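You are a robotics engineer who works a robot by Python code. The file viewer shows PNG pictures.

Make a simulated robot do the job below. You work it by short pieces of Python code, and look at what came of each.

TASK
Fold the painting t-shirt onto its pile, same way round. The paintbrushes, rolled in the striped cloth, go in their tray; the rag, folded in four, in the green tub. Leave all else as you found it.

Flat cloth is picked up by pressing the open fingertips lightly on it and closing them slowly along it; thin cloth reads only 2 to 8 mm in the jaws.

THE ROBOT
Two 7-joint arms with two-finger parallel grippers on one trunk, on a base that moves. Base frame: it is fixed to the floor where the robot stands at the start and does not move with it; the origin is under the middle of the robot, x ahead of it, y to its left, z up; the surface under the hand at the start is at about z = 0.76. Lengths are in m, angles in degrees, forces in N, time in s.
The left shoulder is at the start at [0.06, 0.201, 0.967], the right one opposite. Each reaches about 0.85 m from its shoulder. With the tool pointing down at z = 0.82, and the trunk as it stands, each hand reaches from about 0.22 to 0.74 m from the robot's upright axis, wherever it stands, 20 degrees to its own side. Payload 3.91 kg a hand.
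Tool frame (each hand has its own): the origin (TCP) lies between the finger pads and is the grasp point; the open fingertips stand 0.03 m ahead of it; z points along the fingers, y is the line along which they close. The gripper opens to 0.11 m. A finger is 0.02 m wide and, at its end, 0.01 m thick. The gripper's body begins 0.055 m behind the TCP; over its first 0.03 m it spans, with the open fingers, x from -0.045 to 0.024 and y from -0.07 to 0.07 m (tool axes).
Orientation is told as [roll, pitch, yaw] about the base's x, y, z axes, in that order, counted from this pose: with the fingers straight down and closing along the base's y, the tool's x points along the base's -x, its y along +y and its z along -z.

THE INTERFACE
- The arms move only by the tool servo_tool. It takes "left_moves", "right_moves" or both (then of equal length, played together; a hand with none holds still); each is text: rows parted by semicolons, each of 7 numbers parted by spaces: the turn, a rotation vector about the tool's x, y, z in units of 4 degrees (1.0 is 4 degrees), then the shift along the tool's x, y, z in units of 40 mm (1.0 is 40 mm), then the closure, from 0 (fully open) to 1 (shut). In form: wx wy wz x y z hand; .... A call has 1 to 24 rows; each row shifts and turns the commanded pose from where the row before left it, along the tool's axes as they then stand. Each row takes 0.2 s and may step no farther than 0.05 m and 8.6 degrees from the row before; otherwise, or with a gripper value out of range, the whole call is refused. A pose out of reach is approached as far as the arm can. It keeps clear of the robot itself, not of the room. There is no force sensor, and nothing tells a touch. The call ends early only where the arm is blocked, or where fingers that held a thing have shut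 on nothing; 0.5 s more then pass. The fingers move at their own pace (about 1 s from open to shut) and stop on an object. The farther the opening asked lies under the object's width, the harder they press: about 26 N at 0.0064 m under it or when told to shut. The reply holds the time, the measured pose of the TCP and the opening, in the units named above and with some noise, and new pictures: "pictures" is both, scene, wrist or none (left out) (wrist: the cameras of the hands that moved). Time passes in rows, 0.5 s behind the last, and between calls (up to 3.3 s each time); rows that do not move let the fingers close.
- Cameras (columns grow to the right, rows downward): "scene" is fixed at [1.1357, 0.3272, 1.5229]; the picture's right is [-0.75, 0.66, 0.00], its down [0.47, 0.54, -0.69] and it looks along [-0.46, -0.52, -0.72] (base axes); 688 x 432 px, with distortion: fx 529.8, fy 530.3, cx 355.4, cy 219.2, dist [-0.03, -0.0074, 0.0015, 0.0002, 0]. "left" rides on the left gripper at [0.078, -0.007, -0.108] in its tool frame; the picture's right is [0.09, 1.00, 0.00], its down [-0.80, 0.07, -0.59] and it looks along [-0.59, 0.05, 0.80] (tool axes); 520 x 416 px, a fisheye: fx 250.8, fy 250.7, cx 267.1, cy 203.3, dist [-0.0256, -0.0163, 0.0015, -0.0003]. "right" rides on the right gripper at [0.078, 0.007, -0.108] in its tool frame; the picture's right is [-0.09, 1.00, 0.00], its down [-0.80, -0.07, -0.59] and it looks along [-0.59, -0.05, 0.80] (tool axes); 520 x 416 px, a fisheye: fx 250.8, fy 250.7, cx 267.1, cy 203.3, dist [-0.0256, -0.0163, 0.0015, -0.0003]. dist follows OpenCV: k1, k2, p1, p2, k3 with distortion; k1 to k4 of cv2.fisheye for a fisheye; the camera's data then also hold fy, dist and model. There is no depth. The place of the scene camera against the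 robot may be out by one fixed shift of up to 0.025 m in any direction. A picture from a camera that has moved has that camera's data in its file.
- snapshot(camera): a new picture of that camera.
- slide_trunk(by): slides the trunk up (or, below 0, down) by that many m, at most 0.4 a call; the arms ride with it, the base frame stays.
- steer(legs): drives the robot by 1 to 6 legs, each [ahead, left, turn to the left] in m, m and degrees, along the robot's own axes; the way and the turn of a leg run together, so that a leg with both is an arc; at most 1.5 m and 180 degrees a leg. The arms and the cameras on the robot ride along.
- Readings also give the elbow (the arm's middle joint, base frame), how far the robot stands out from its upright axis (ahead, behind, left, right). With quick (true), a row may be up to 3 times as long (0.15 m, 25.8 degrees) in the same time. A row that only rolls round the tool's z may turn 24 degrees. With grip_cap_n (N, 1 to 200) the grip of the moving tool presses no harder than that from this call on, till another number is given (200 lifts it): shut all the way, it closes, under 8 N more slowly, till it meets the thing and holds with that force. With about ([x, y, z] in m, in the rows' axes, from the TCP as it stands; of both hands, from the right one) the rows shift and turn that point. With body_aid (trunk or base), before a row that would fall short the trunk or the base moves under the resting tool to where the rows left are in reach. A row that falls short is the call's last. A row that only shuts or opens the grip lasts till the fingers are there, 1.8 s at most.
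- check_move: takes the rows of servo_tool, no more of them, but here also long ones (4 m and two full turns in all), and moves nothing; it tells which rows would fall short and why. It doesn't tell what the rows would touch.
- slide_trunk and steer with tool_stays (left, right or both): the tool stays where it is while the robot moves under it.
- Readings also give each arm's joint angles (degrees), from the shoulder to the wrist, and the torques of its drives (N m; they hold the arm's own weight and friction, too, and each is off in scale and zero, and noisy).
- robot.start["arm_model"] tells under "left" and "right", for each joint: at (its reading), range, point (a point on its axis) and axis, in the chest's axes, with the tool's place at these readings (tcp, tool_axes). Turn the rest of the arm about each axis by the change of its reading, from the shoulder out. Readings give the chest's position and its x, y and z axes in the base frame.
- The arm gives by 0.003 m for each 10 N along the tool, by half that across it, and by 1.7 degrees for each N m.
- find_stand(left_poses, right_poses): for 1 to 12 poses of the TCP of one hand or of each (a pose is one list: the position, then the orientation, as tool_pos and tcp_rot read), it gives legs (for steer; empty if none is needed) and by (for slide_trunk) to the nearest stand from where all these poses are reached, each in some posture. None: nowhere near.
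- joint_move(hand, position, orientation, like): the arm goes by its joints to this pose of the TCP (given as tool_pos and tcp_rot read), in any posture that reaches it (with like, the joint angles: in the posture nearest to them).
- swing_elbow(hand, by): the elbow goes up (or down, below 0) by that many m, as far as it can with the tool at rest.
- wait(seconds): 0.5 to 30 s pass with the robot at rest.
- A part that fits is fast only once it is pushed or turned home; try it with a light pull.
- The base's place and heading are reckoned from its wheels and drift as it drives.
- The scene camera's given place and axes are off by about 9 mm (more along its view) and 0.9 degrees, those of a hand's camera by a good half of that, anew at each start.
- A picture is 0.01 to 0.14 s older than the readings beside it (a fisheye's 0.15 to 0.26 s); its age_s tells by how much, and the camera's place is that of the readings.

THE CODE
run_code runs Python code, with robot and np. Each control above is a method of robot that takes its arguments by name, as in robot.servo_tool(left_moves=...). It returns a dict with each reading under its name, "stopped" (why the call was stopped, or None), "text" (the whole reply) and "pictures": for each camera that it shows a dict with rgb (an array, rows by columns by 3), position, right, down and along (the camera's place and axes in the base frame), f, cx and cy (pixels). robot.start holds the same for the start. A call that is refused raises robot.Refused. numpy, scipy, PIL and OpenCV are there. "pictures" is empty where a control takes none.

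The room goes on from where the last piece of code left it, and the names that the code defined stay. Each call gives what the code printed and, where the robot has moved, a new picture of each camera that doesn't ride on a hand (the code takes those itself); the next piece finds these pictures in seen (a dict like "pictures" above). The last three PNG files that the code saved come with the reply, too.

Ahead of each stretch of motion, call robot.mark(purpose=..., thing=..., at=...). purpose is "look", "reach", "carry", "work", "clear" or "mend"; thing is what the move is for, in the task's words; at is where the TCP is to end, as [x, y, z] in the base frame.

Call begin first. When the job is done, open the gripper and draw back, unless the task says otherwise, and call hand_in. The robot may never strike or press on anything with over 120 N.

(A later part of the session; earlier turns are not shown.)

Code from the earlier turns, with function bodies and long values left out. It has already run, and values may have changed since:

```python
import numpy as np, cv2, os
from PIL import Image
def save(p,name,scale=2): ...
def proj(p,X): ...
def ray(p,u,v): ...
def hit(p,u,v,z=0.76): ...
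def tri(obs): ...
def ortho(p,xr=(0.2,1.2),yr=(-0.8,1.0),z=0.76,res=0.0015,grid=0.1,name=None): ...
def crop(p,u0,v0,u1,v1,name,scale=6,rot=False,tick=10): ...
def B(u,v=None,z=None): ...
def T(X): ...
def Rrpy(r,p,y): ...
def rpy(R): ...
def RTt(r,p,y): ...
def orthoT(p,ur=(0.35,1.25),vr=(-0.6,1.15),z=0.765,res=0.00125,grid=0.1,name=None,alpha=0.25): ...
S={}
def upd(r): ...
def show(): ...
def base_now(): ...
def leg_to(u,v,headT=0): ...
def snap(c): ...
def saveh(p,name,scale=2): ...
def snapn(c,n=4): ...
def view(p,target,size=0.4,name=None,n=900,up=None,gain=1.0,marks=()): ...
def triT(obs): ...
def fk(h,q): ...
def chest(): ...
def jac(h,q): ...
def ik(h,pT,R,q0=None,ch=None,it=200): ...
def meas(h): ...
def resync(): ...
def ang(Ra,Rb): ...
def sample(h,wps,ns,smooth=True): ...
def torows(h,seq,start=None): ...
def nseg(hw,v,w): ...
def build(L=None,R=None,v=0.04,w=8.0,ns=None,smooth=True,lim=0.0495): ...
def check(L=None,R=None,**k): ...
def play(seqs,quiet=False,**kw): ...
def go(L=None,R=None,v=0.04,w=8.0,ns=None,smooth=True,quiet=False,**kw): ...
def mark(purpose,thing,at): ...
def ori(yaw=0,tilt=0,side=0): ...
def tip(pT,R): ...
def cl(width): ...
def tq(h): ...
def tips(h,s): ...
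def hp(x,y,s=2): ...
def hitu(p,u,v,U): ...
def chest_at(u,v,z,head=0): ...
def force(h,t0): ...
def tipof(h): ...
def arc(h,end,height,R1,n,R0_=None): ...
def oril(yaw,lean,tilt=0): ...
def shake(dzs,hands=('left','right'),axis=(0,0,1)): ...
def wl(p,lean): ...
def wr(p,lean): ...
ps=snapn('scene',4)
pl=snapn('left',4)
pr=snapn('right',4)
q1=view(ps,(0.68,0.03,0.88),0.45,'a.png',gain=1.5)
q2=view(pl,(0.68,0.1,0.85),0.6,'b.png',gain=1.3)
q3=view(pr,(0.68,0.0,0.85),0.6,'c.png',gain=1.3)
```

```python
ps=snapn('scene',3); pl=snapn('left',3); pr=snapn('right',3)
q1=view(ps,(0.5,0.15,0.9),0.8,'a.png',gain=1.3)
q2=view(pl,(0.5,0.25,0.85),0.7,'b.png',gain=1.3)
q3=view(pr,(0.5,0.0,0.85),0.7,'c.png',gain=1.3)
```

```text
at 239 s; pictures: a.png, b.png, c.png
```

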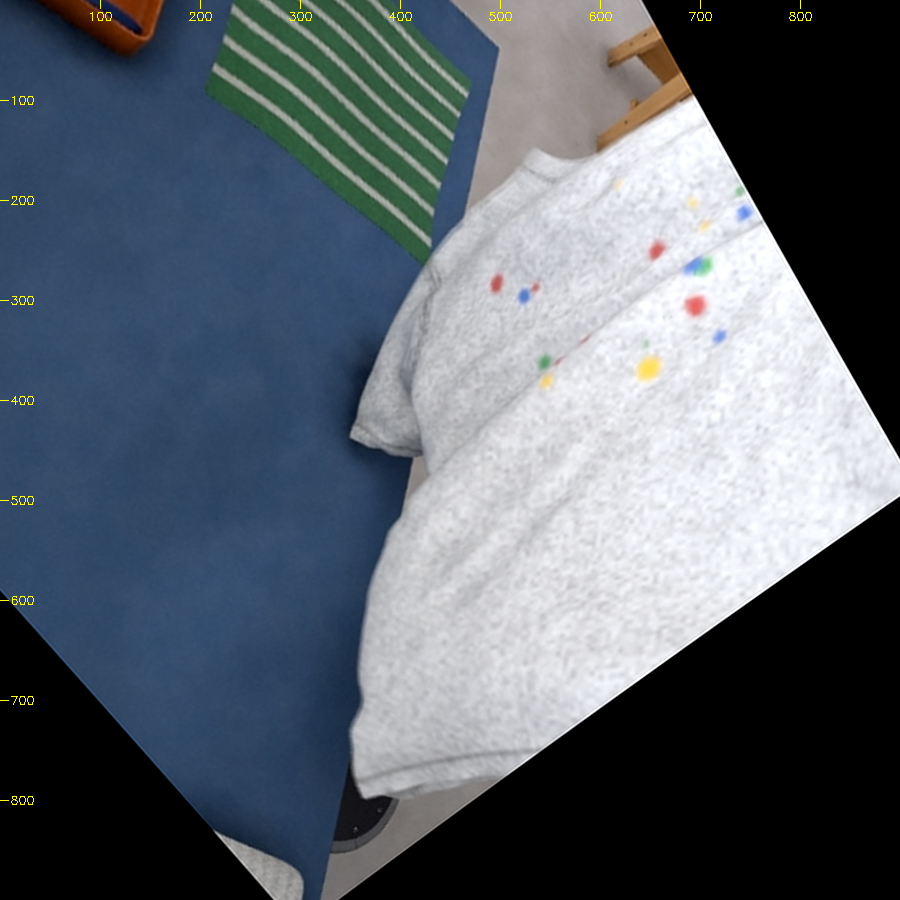

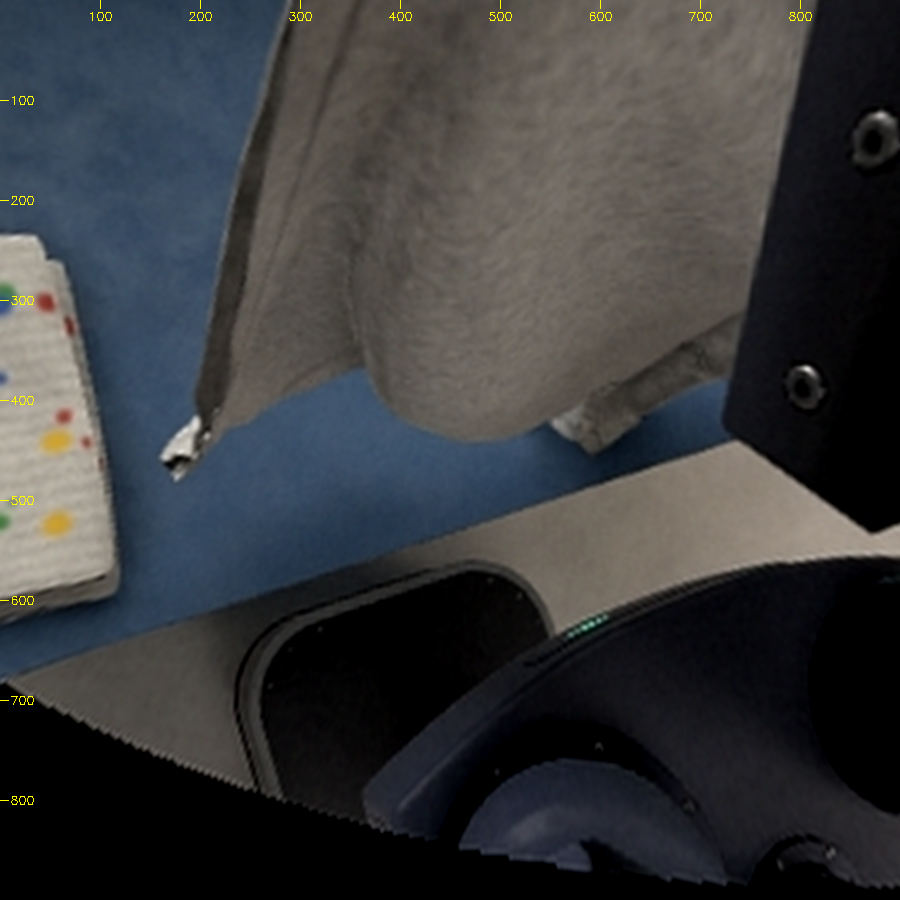

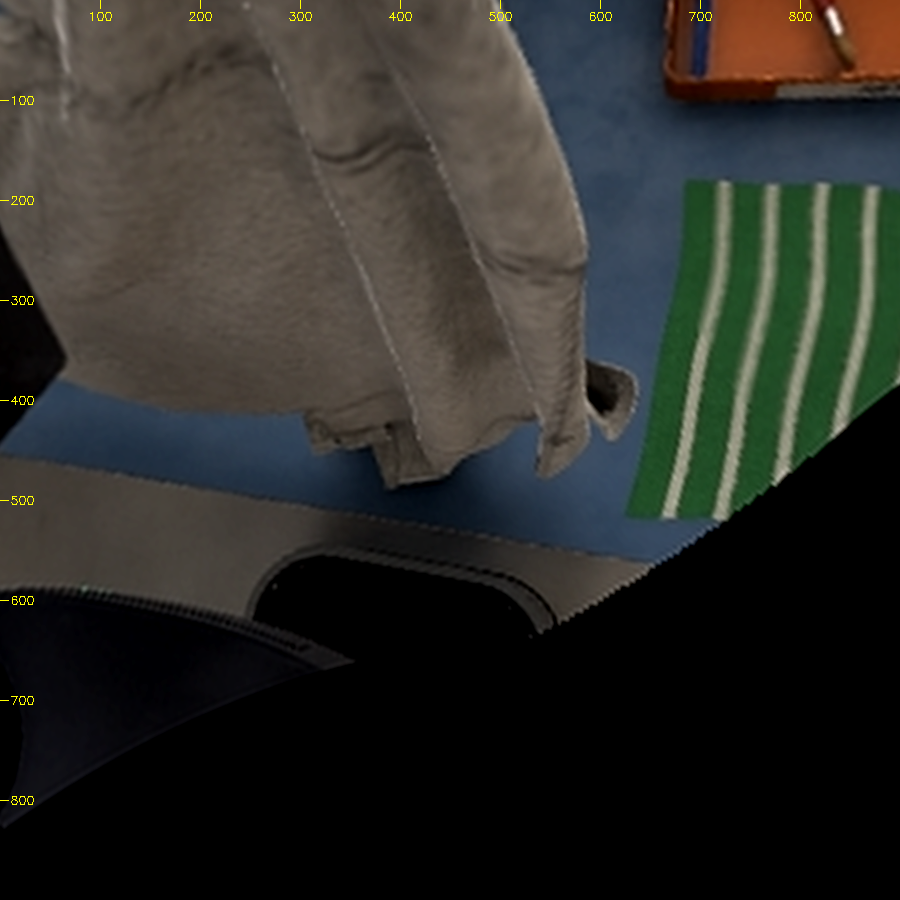

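```python
print('cuff corner',triT([(q2,595,452),(q3,390,487)]))
print('cuff corner2',triT([(q2,560,425),(q3,315,445)]))
for z in (0.762,0.78,0.80): print('scene tip',z,T(hit(q1,352,437,z)), T(hit(q1,415,455,z)))
print('hem',triT([(q1,362,797),(q2,178,478)]))
print('collar',triT([(q1,535,150),(q3,628,375)]))
print(triT([(q1,352,437),(q3,390,487)]))
```

```text
cuff corner (array([0.4713, 0.0695, 0.7503]), array([0.0004, 0.0004]))
cuff corner2 (array([0.4957, 0.1268, 0.8056]), array([0.0043, 0.0043]))
scene tip 0.762 [0.51245319 0.10201874 0.762     ] [0.4303552  0.08084098 0.762     ]
scene tip 0.78 [0.52447948 0.11370026 0.78      ] [0.44432363 0.09302349 0.78      ]
scene tip 0.8 [0.53784204 0.12667973 0.8       ] [0.4598441  0.10655961 0.8       ]
hem (array([0.5237, 0.4551, 0.9015]), array([0.0026, 0.0026]))
collar (array([ 0.5425, -0.128 ,  0.9924]), array([0.0008, 0.0008]))
(array([0.4774, 0.0754, 0.7165]), array([0.0054, 0.0054]))
at 239 s; pictures: none, as the robot has not moved
```

```python
Rl=oril(-90,45); Rr=oril(92,55)
def pl_(p,lean,yaw=-90): R=oril(yaw,lean); return (tip(p,R),R)
def pr_(p,lean,yaw=92): R=oril(yaw,lean); return (tip(p,R),R)
L1=[pl_((0.455,0.41,1.36),45)]; R1=[pr_((0.455,-0.055,1.47),52)]
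L2=[pl_((0.50,0.41,1.225),40),pl_((0.905,0.455,0.83),35)]; R2=[pr_((0.585,-0.05,1.335),52),pr_((0.99,-0.005,0.94),55)]
r=check(L=L1+L2,R=R1+R2)
if 'every row' in r['text']:
    mark('mend','painting t-shirt',L1[-1][0])
    go(L=L1,R=R1,ns=[7])
    ps=snap('scene'); q1=view(ps,(0.5,0.15,0.9),0.8,'a.png',gain=1.3)
```

```text
rows [3, 5, 15] | every row is in reach
rows 7 err mm/deg {'left': (array([ 0.5,  0.1, -0.8]), np.float64(0.3)), 'right': (array([ 0. , -0.1, -0.3]), np.float64(0.1))}
left T [0.4343 0.4101 1.3804] rpyT [ 45.2   0.  -89.8] w 0.0034 q [-47.4, -34.8, 4.1, 106.5, -42.6, 88.2, -53.5] elbT [0.1  0.59 1.35]
right T [ 0.4314 -0.0551  1.4882] rpyT [-51.9   1.5  91.3] w 0.0026 q [-78.3, -22.7, -0.9, 86.3, -58.6, 106.6, -47.7] elbT [ 0.21 -0.26  1.39]
base T [0.172 0.168] head -0.1 chest z 1.1417 clock 240.6 stopped None
at 241 s; pictures: scene, a.png
```

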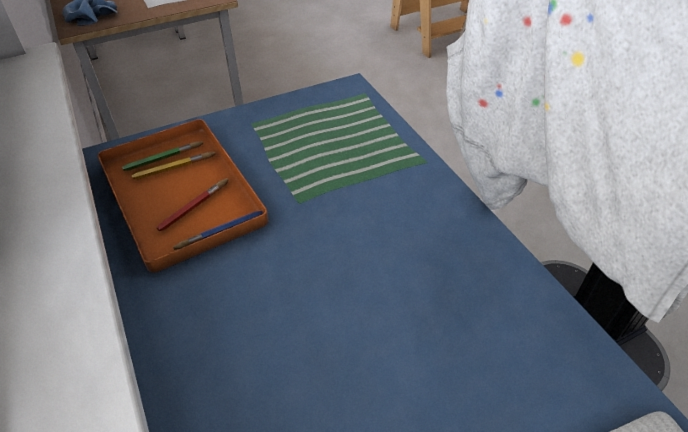

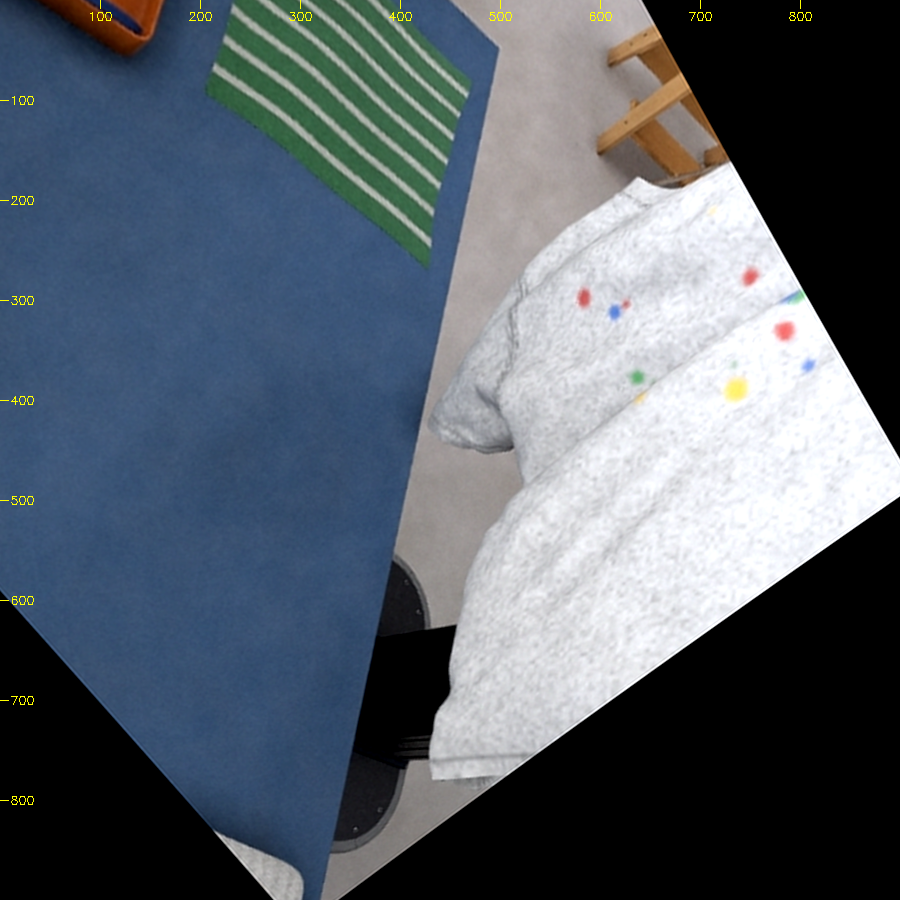

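```python
mark('mend','painting t-shirt',L2[-1][0])
go(L=L2,R=R2,ns=[7,17])
ps=snapn('scene',3); save(ps,'s.png'); pl=snapn('left',3); pr=snapn('right',3)
saveh(pl,'l.png'); saveh(pr,'r.png')
```

```text
rows 24 err mm/deg {'left': (array([ 1.3, -1.1,  0.9]), np.float64(0.1)), 'right': (array([ 0.9,  0.5, -0.2]), np.float64(0.3))}
left T [0.8891 0.4539 0.8555] rpyT [ 35.    0.  -90.1] w 0.0034 q [17.8, 68.3, 9.7, 63.4, -61.1, 16.4, -59.2] elbT [0.53 0.5  1.23]
right T [ 0.9663 -0.0045  0.957 ] rpyT [-54.8   1.5  90.9] w 0.0026 q [-15.2, 72.9, -31.4, 59.1, -40.3, -3.1, -40.8] elbT [0.55 0.01 1.26]
base T [0.172 0.168] head -0.1 chest z 1.1419 clock 248.1 stopped None
at 248 s; pictures: scene, s.png, l.png, r.png
```

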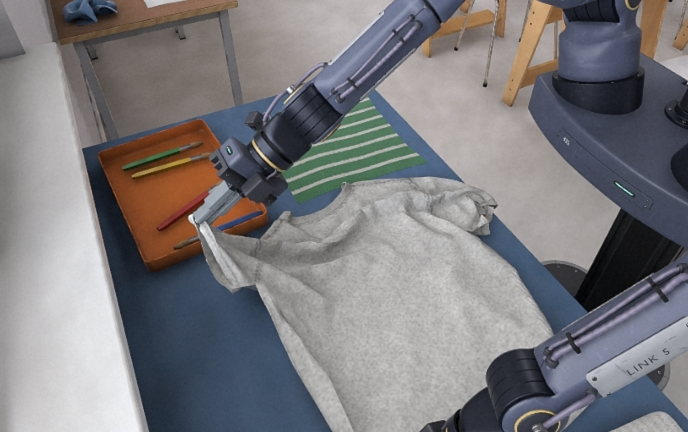

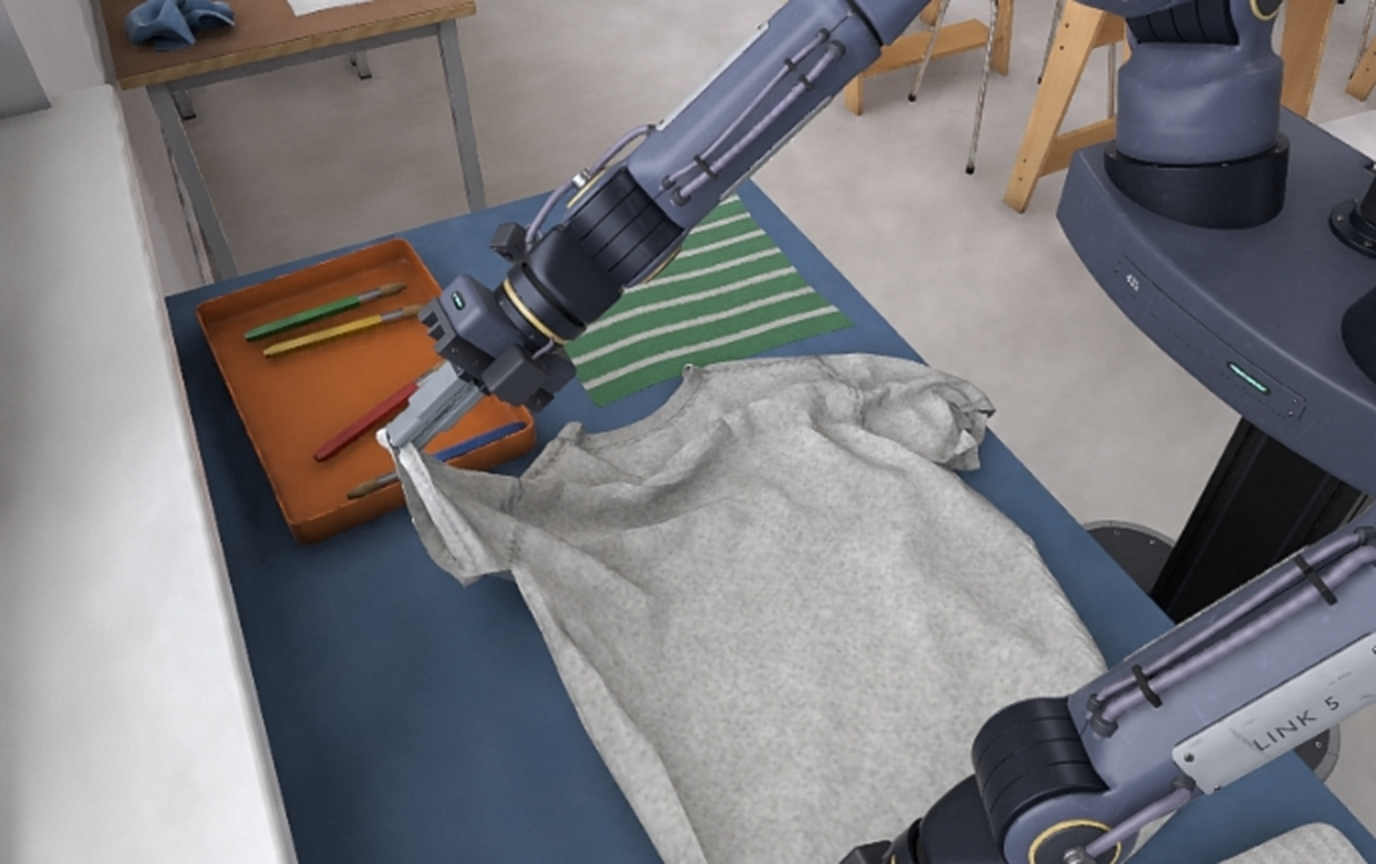

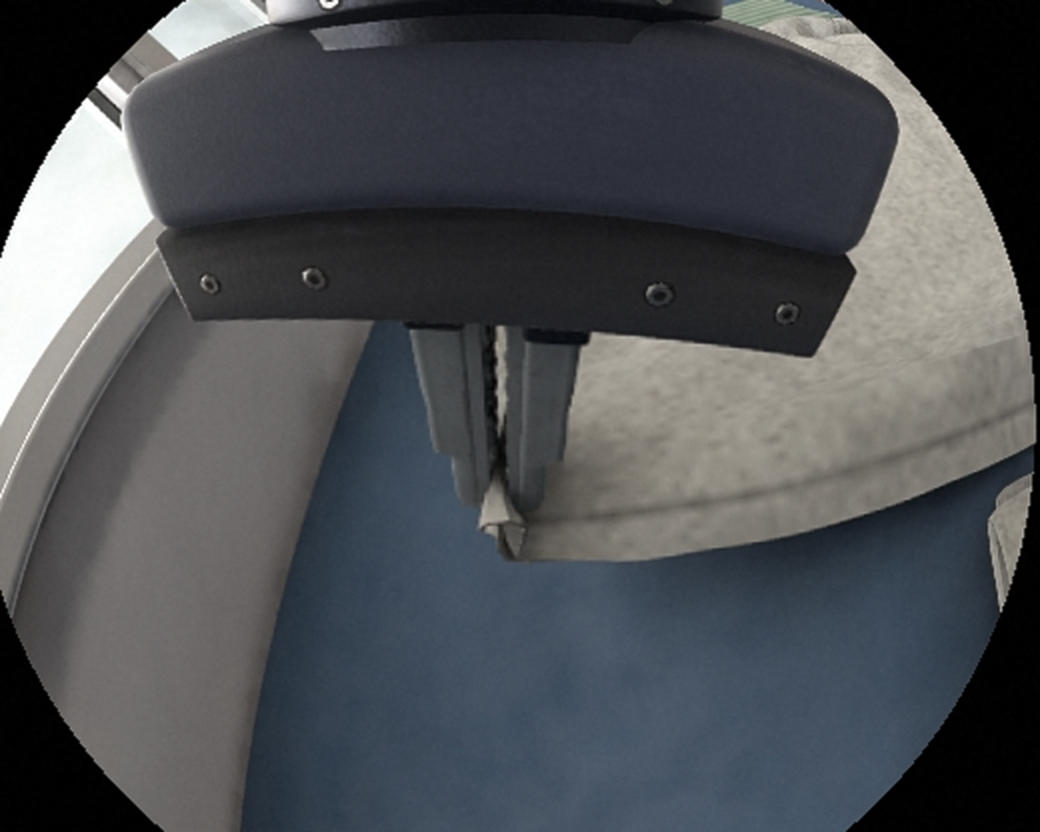

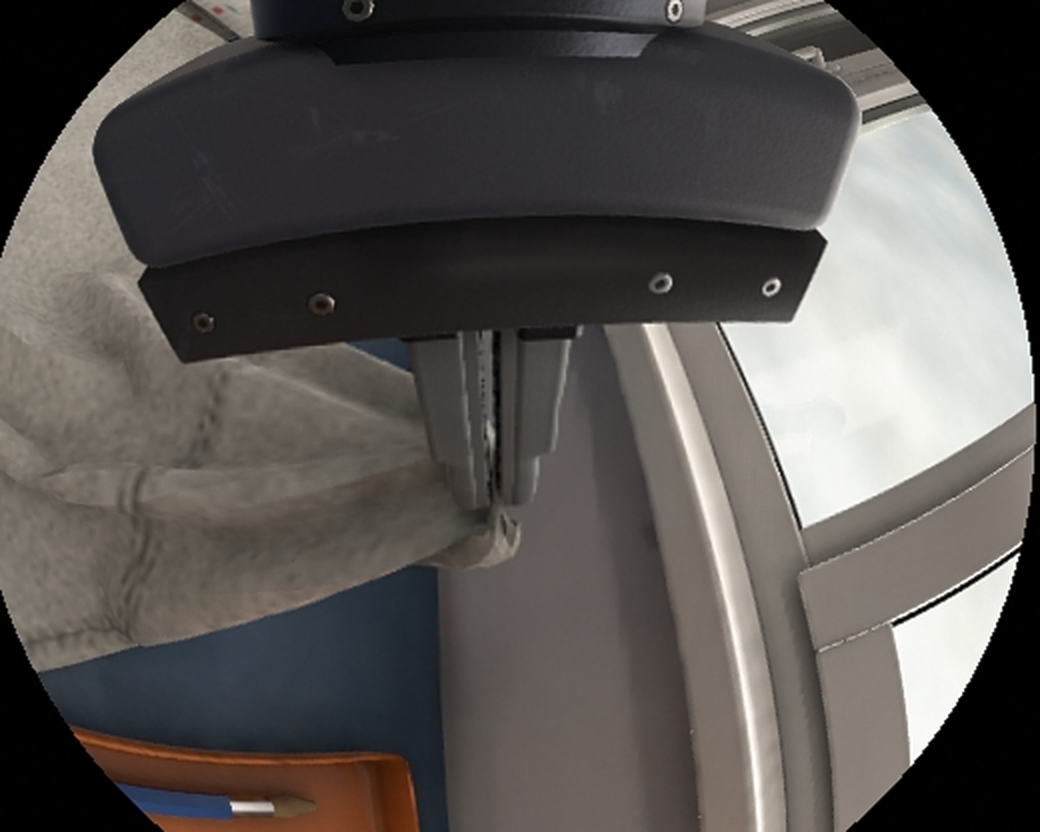

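```python
orthoT(ps,(0.38,1.15),(-0.25,0.6),z=0.768,res=0.0008,grid=0.05,name='o.png',alpha=0.2)
q1=view(ps,(0.55,0.03,0.77),0.36,'a.png',gain=1.6)
q2=view(ps,(0.82,-0.02,0.79),0.4,'b.png',gain=1.6)
```

```text
at 248 s; pictures: o.png, a.png, b.png
```

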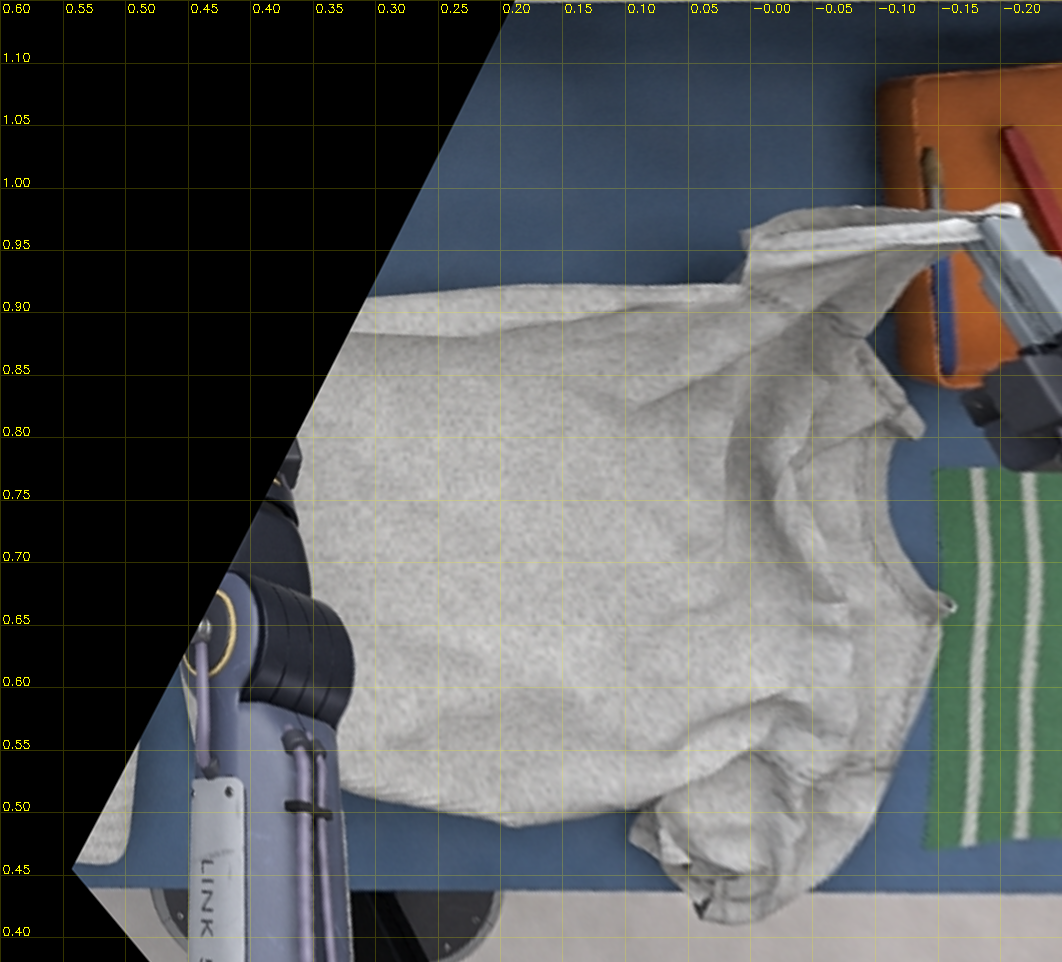

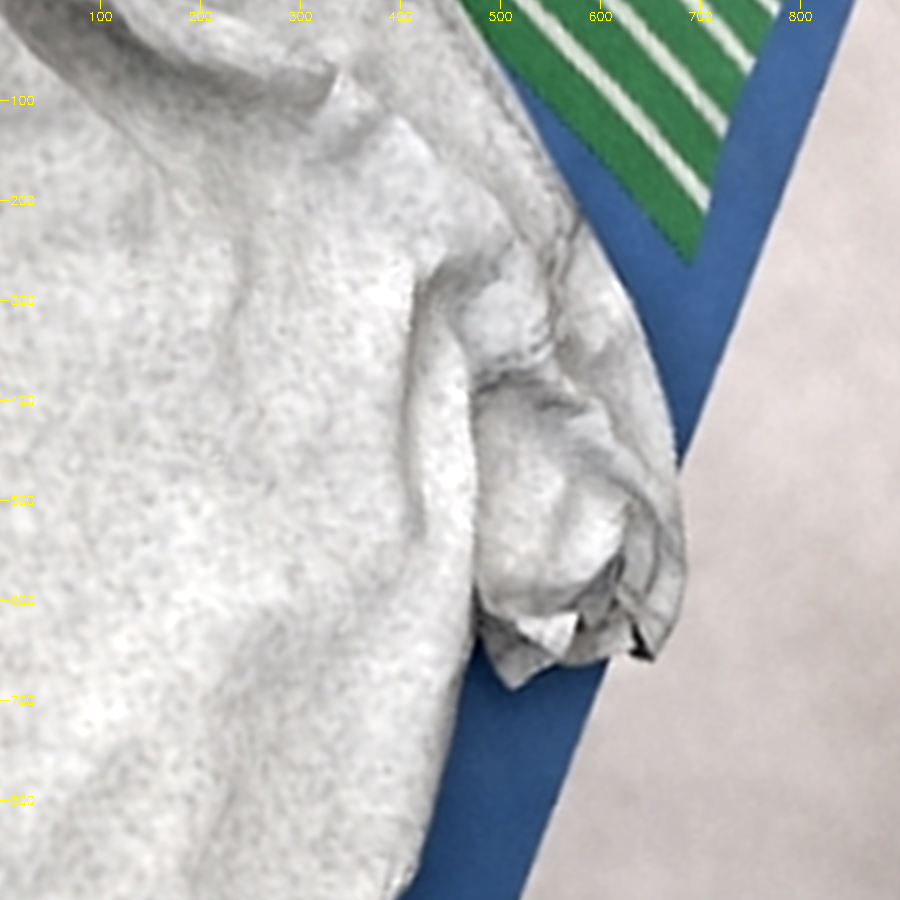

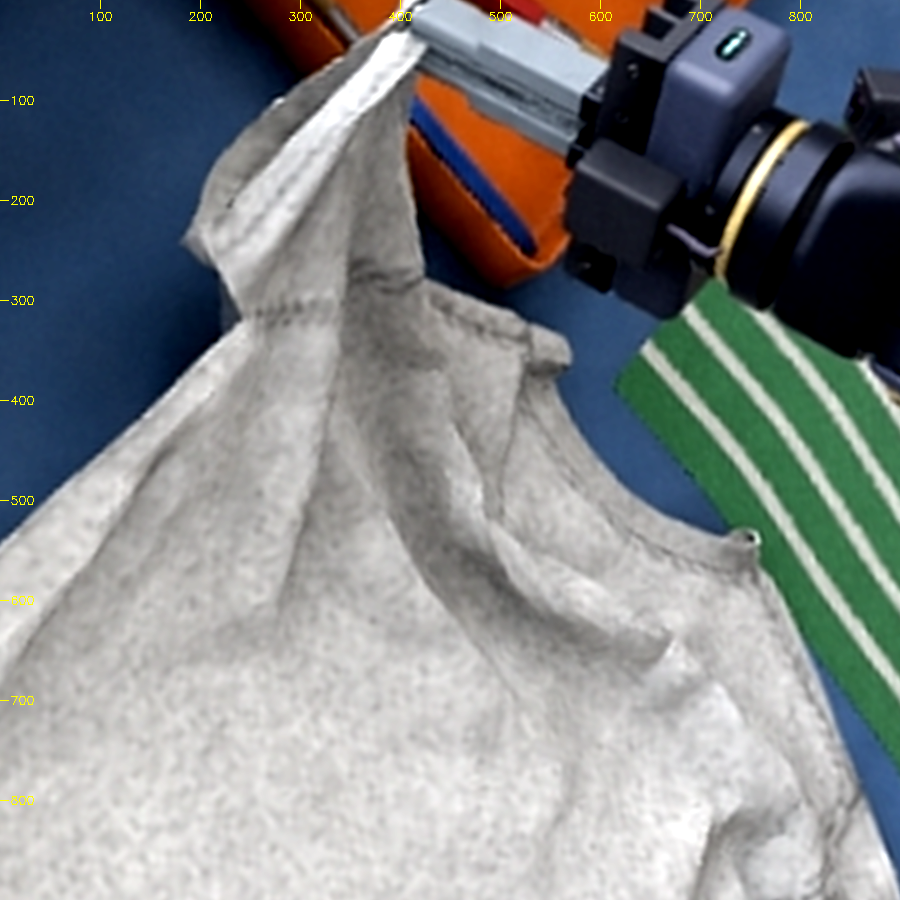

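```python
orthoT(pl,(0.38,1.15),(-0.25,0.65),z=0.766,res=0.0009,grid=0.05,name='a.png',alpha=0.2)
orthoT(pr,(0.38,1.15),(-0.25,0.65),z=0.766,res=0.0009,grid=0.05,name='b.png',alpha=0.2)
q1=view(ps,(0.55,0.42,0.77),0.3,'c.png',gain=1.5)
```

```text
at 248 s; pictures: a.png, b.png, c.png
```

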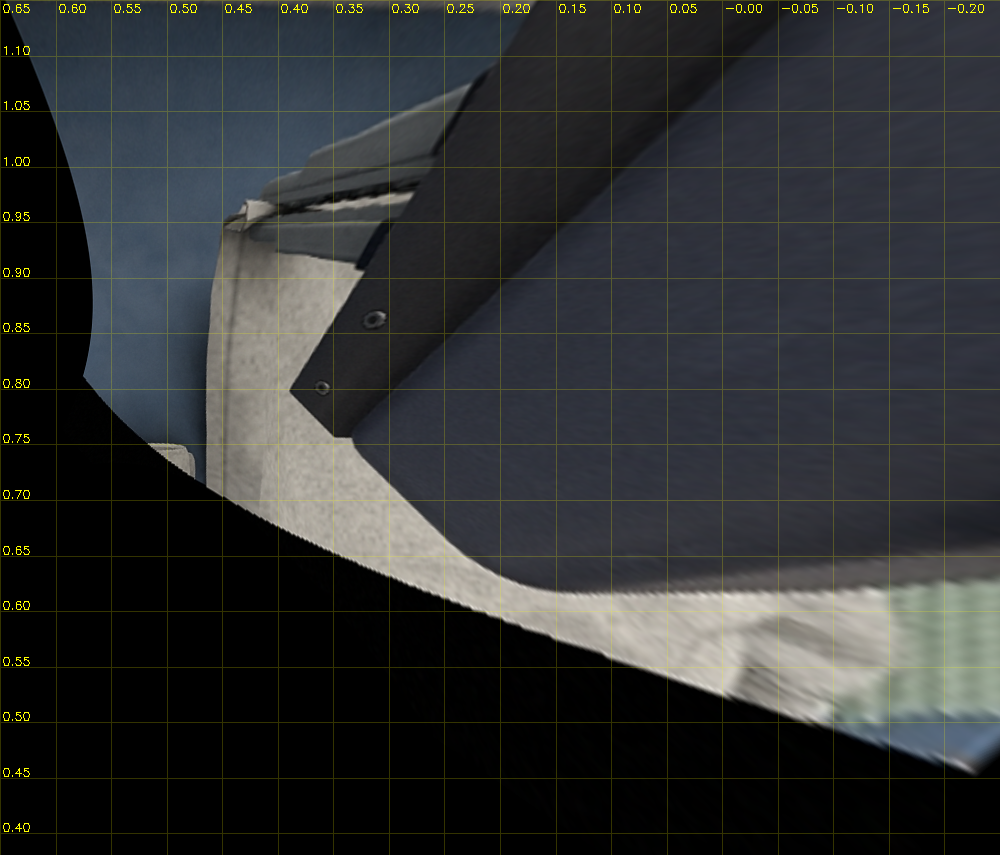

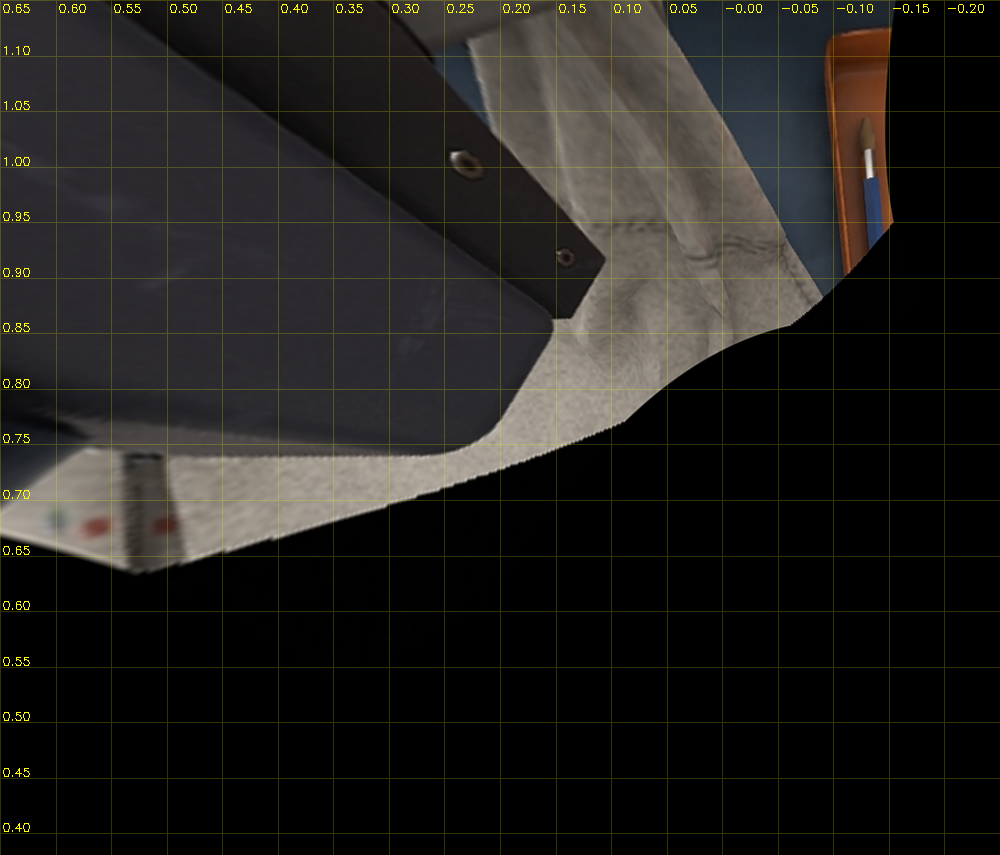

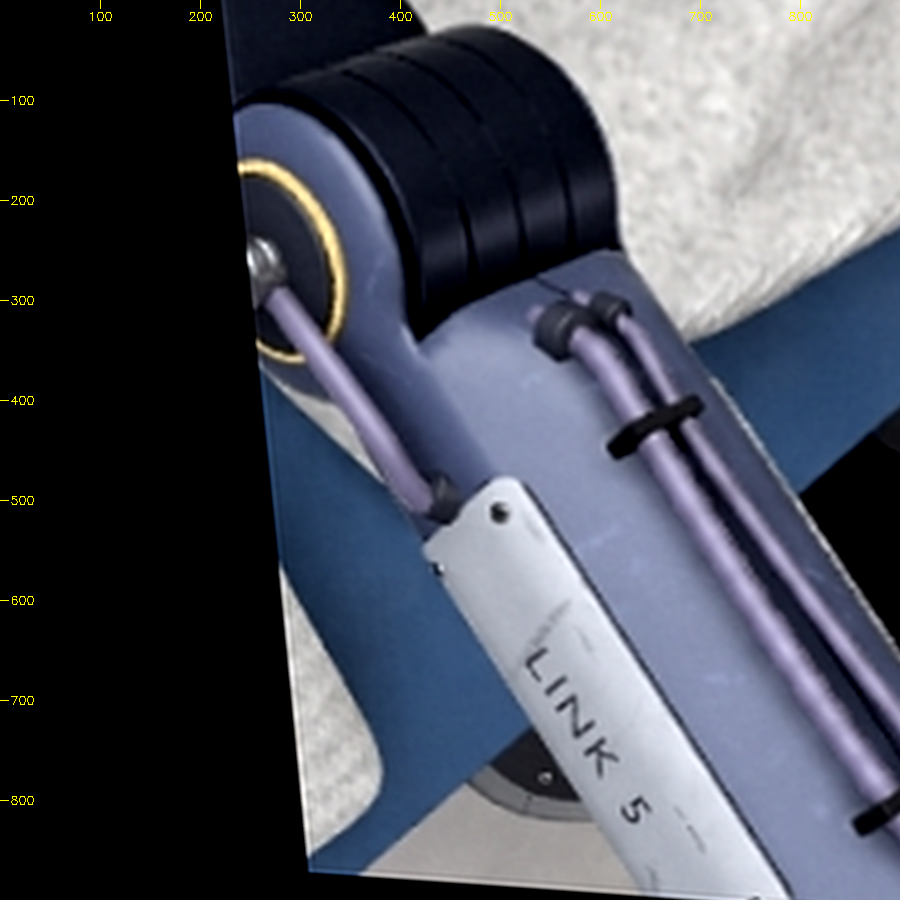

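```python
Lw=[pl_((0.875,0.450,0.858),33),pl_((0.787,0.447,0.787),28)]
Rw=[pr_((0.875,0.01,0.965),42),pr_((0.665,0.028,0.795),30)]
r=check(L=Lw,R=Rw)
if 'every row' in r['text']:
    mark('work','painting t-shirt',Rw[-1][0])
    go(L=Lw,R=Rw,ns=[5,11])
    ps=snapn('scene',3); save(ps,'s.png'); pl=snapn('left',3); pr=snapn('right',3)
    orthoT(ps,(0.38,1.15),(-0.25,0.6),z=0.772,res=0.0008,grid=0.05,name='o.png',alpha=0.2)
    im=np.concatenate([pl['rgb'][::-1,::-1],pr['rgb'][::-1,::-1]],1); Image.fromarray(im).resize((1664,666),Image.LANCZOS).save('lr.png')
```

```text
rows [3, 8] | every row is in reach
rows 16 err mm/deg {'left': (array([ 1.5, -1.1,  0.7]), np.float64(0.2)), 'right': (array([1.1, 0.6, 0. ]), np.float64(0.2))}
left T [0.7744 0.4459 0.8142] rpyT [ 28.1   0.1 -90.1] w 0.0034 q [2.8, 64.0, -19.3, 87.3, -62.3, -3.3, -38.6] elbT [0.54 0.43 1.28]
right T [0.6511 0.0286 0.821 ] rpyT [-30.1   0.9  91.7] w 0.0026 q [-41.2, 78.2, -44.2, 115.3, -23.0, -28.1, -38.8] elbT [0.48 0.14 1.28]
base T [0.172 0.168] head -0.1 chest z 1.1419 clock 252.6 stopped None
at 253 s; pictures: scene, s.png, o.png, lr.png
```

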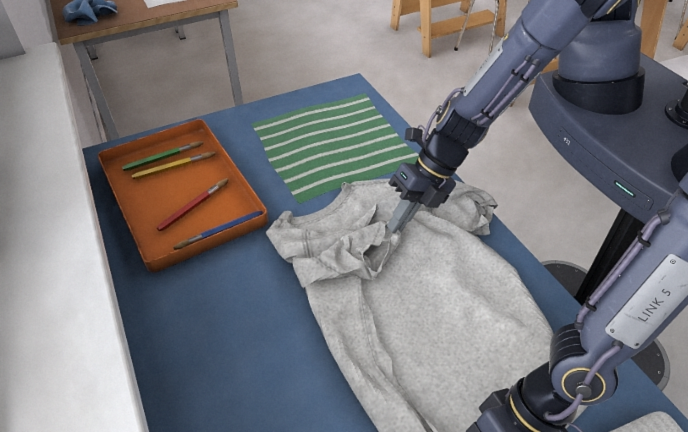

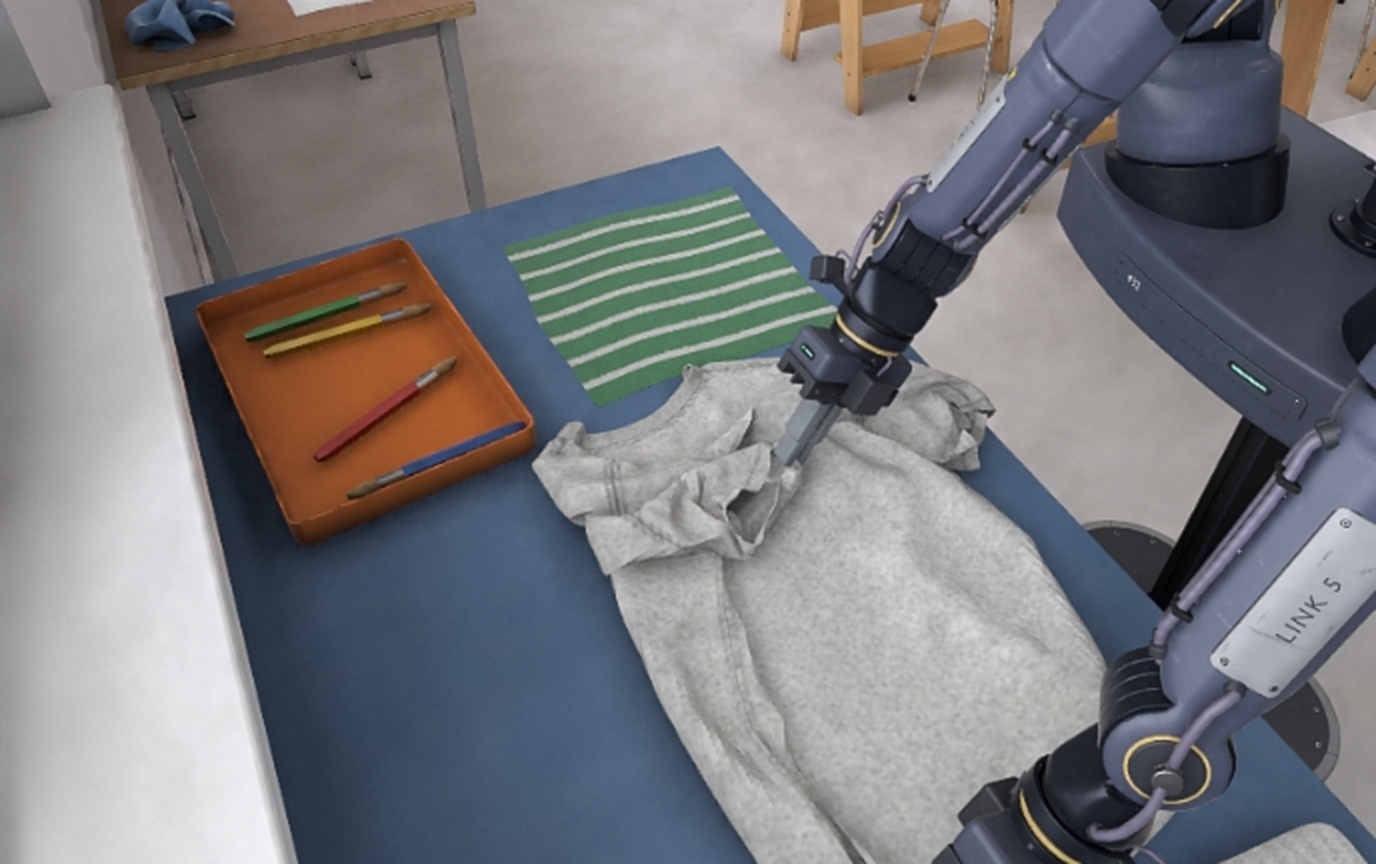

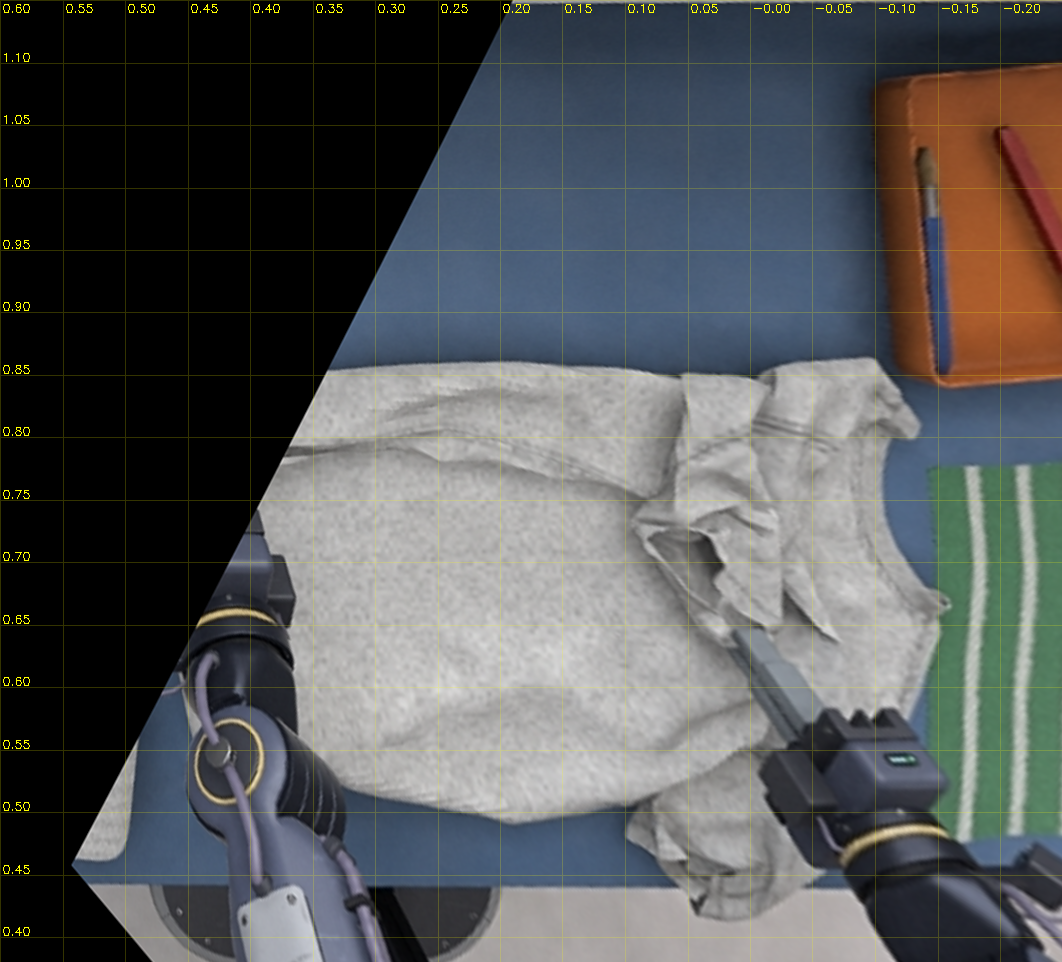

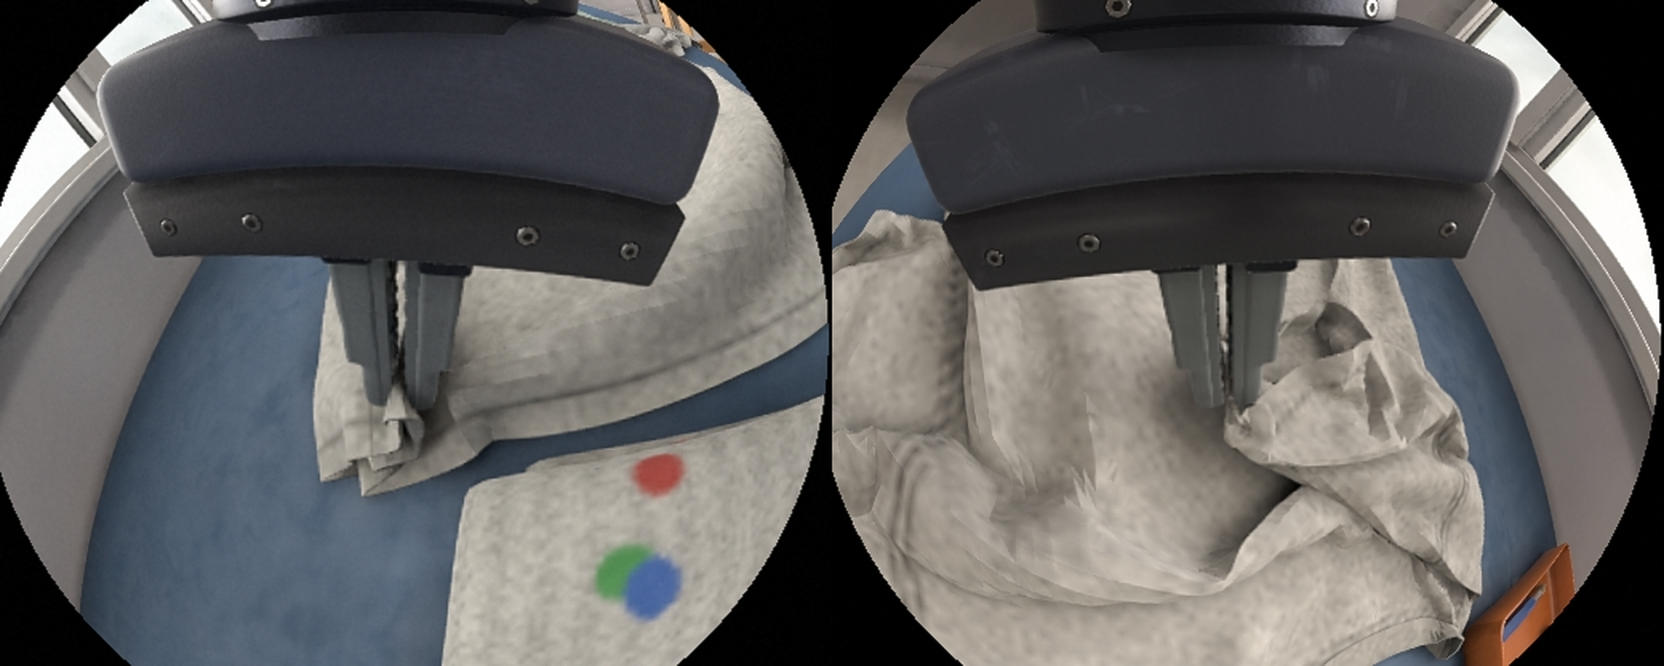

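```python
q1=view(pl,(0.80,0.455,0.775),0.22,'a.png',gain=1.5,up=(1,0,0))
orthoT(pl,(0.45,1.0),(0.1,0.65),z=0.768,res=0.0006,grid=0.05,name='b.png',alpha=0.2)
q3=view(pr,(0.75,0.0,0.785),0.36,'c.png',gain=1.5,up=(1,0,0))
```

```text
at 253 s; pictures: a.png, b.png, c.png
```

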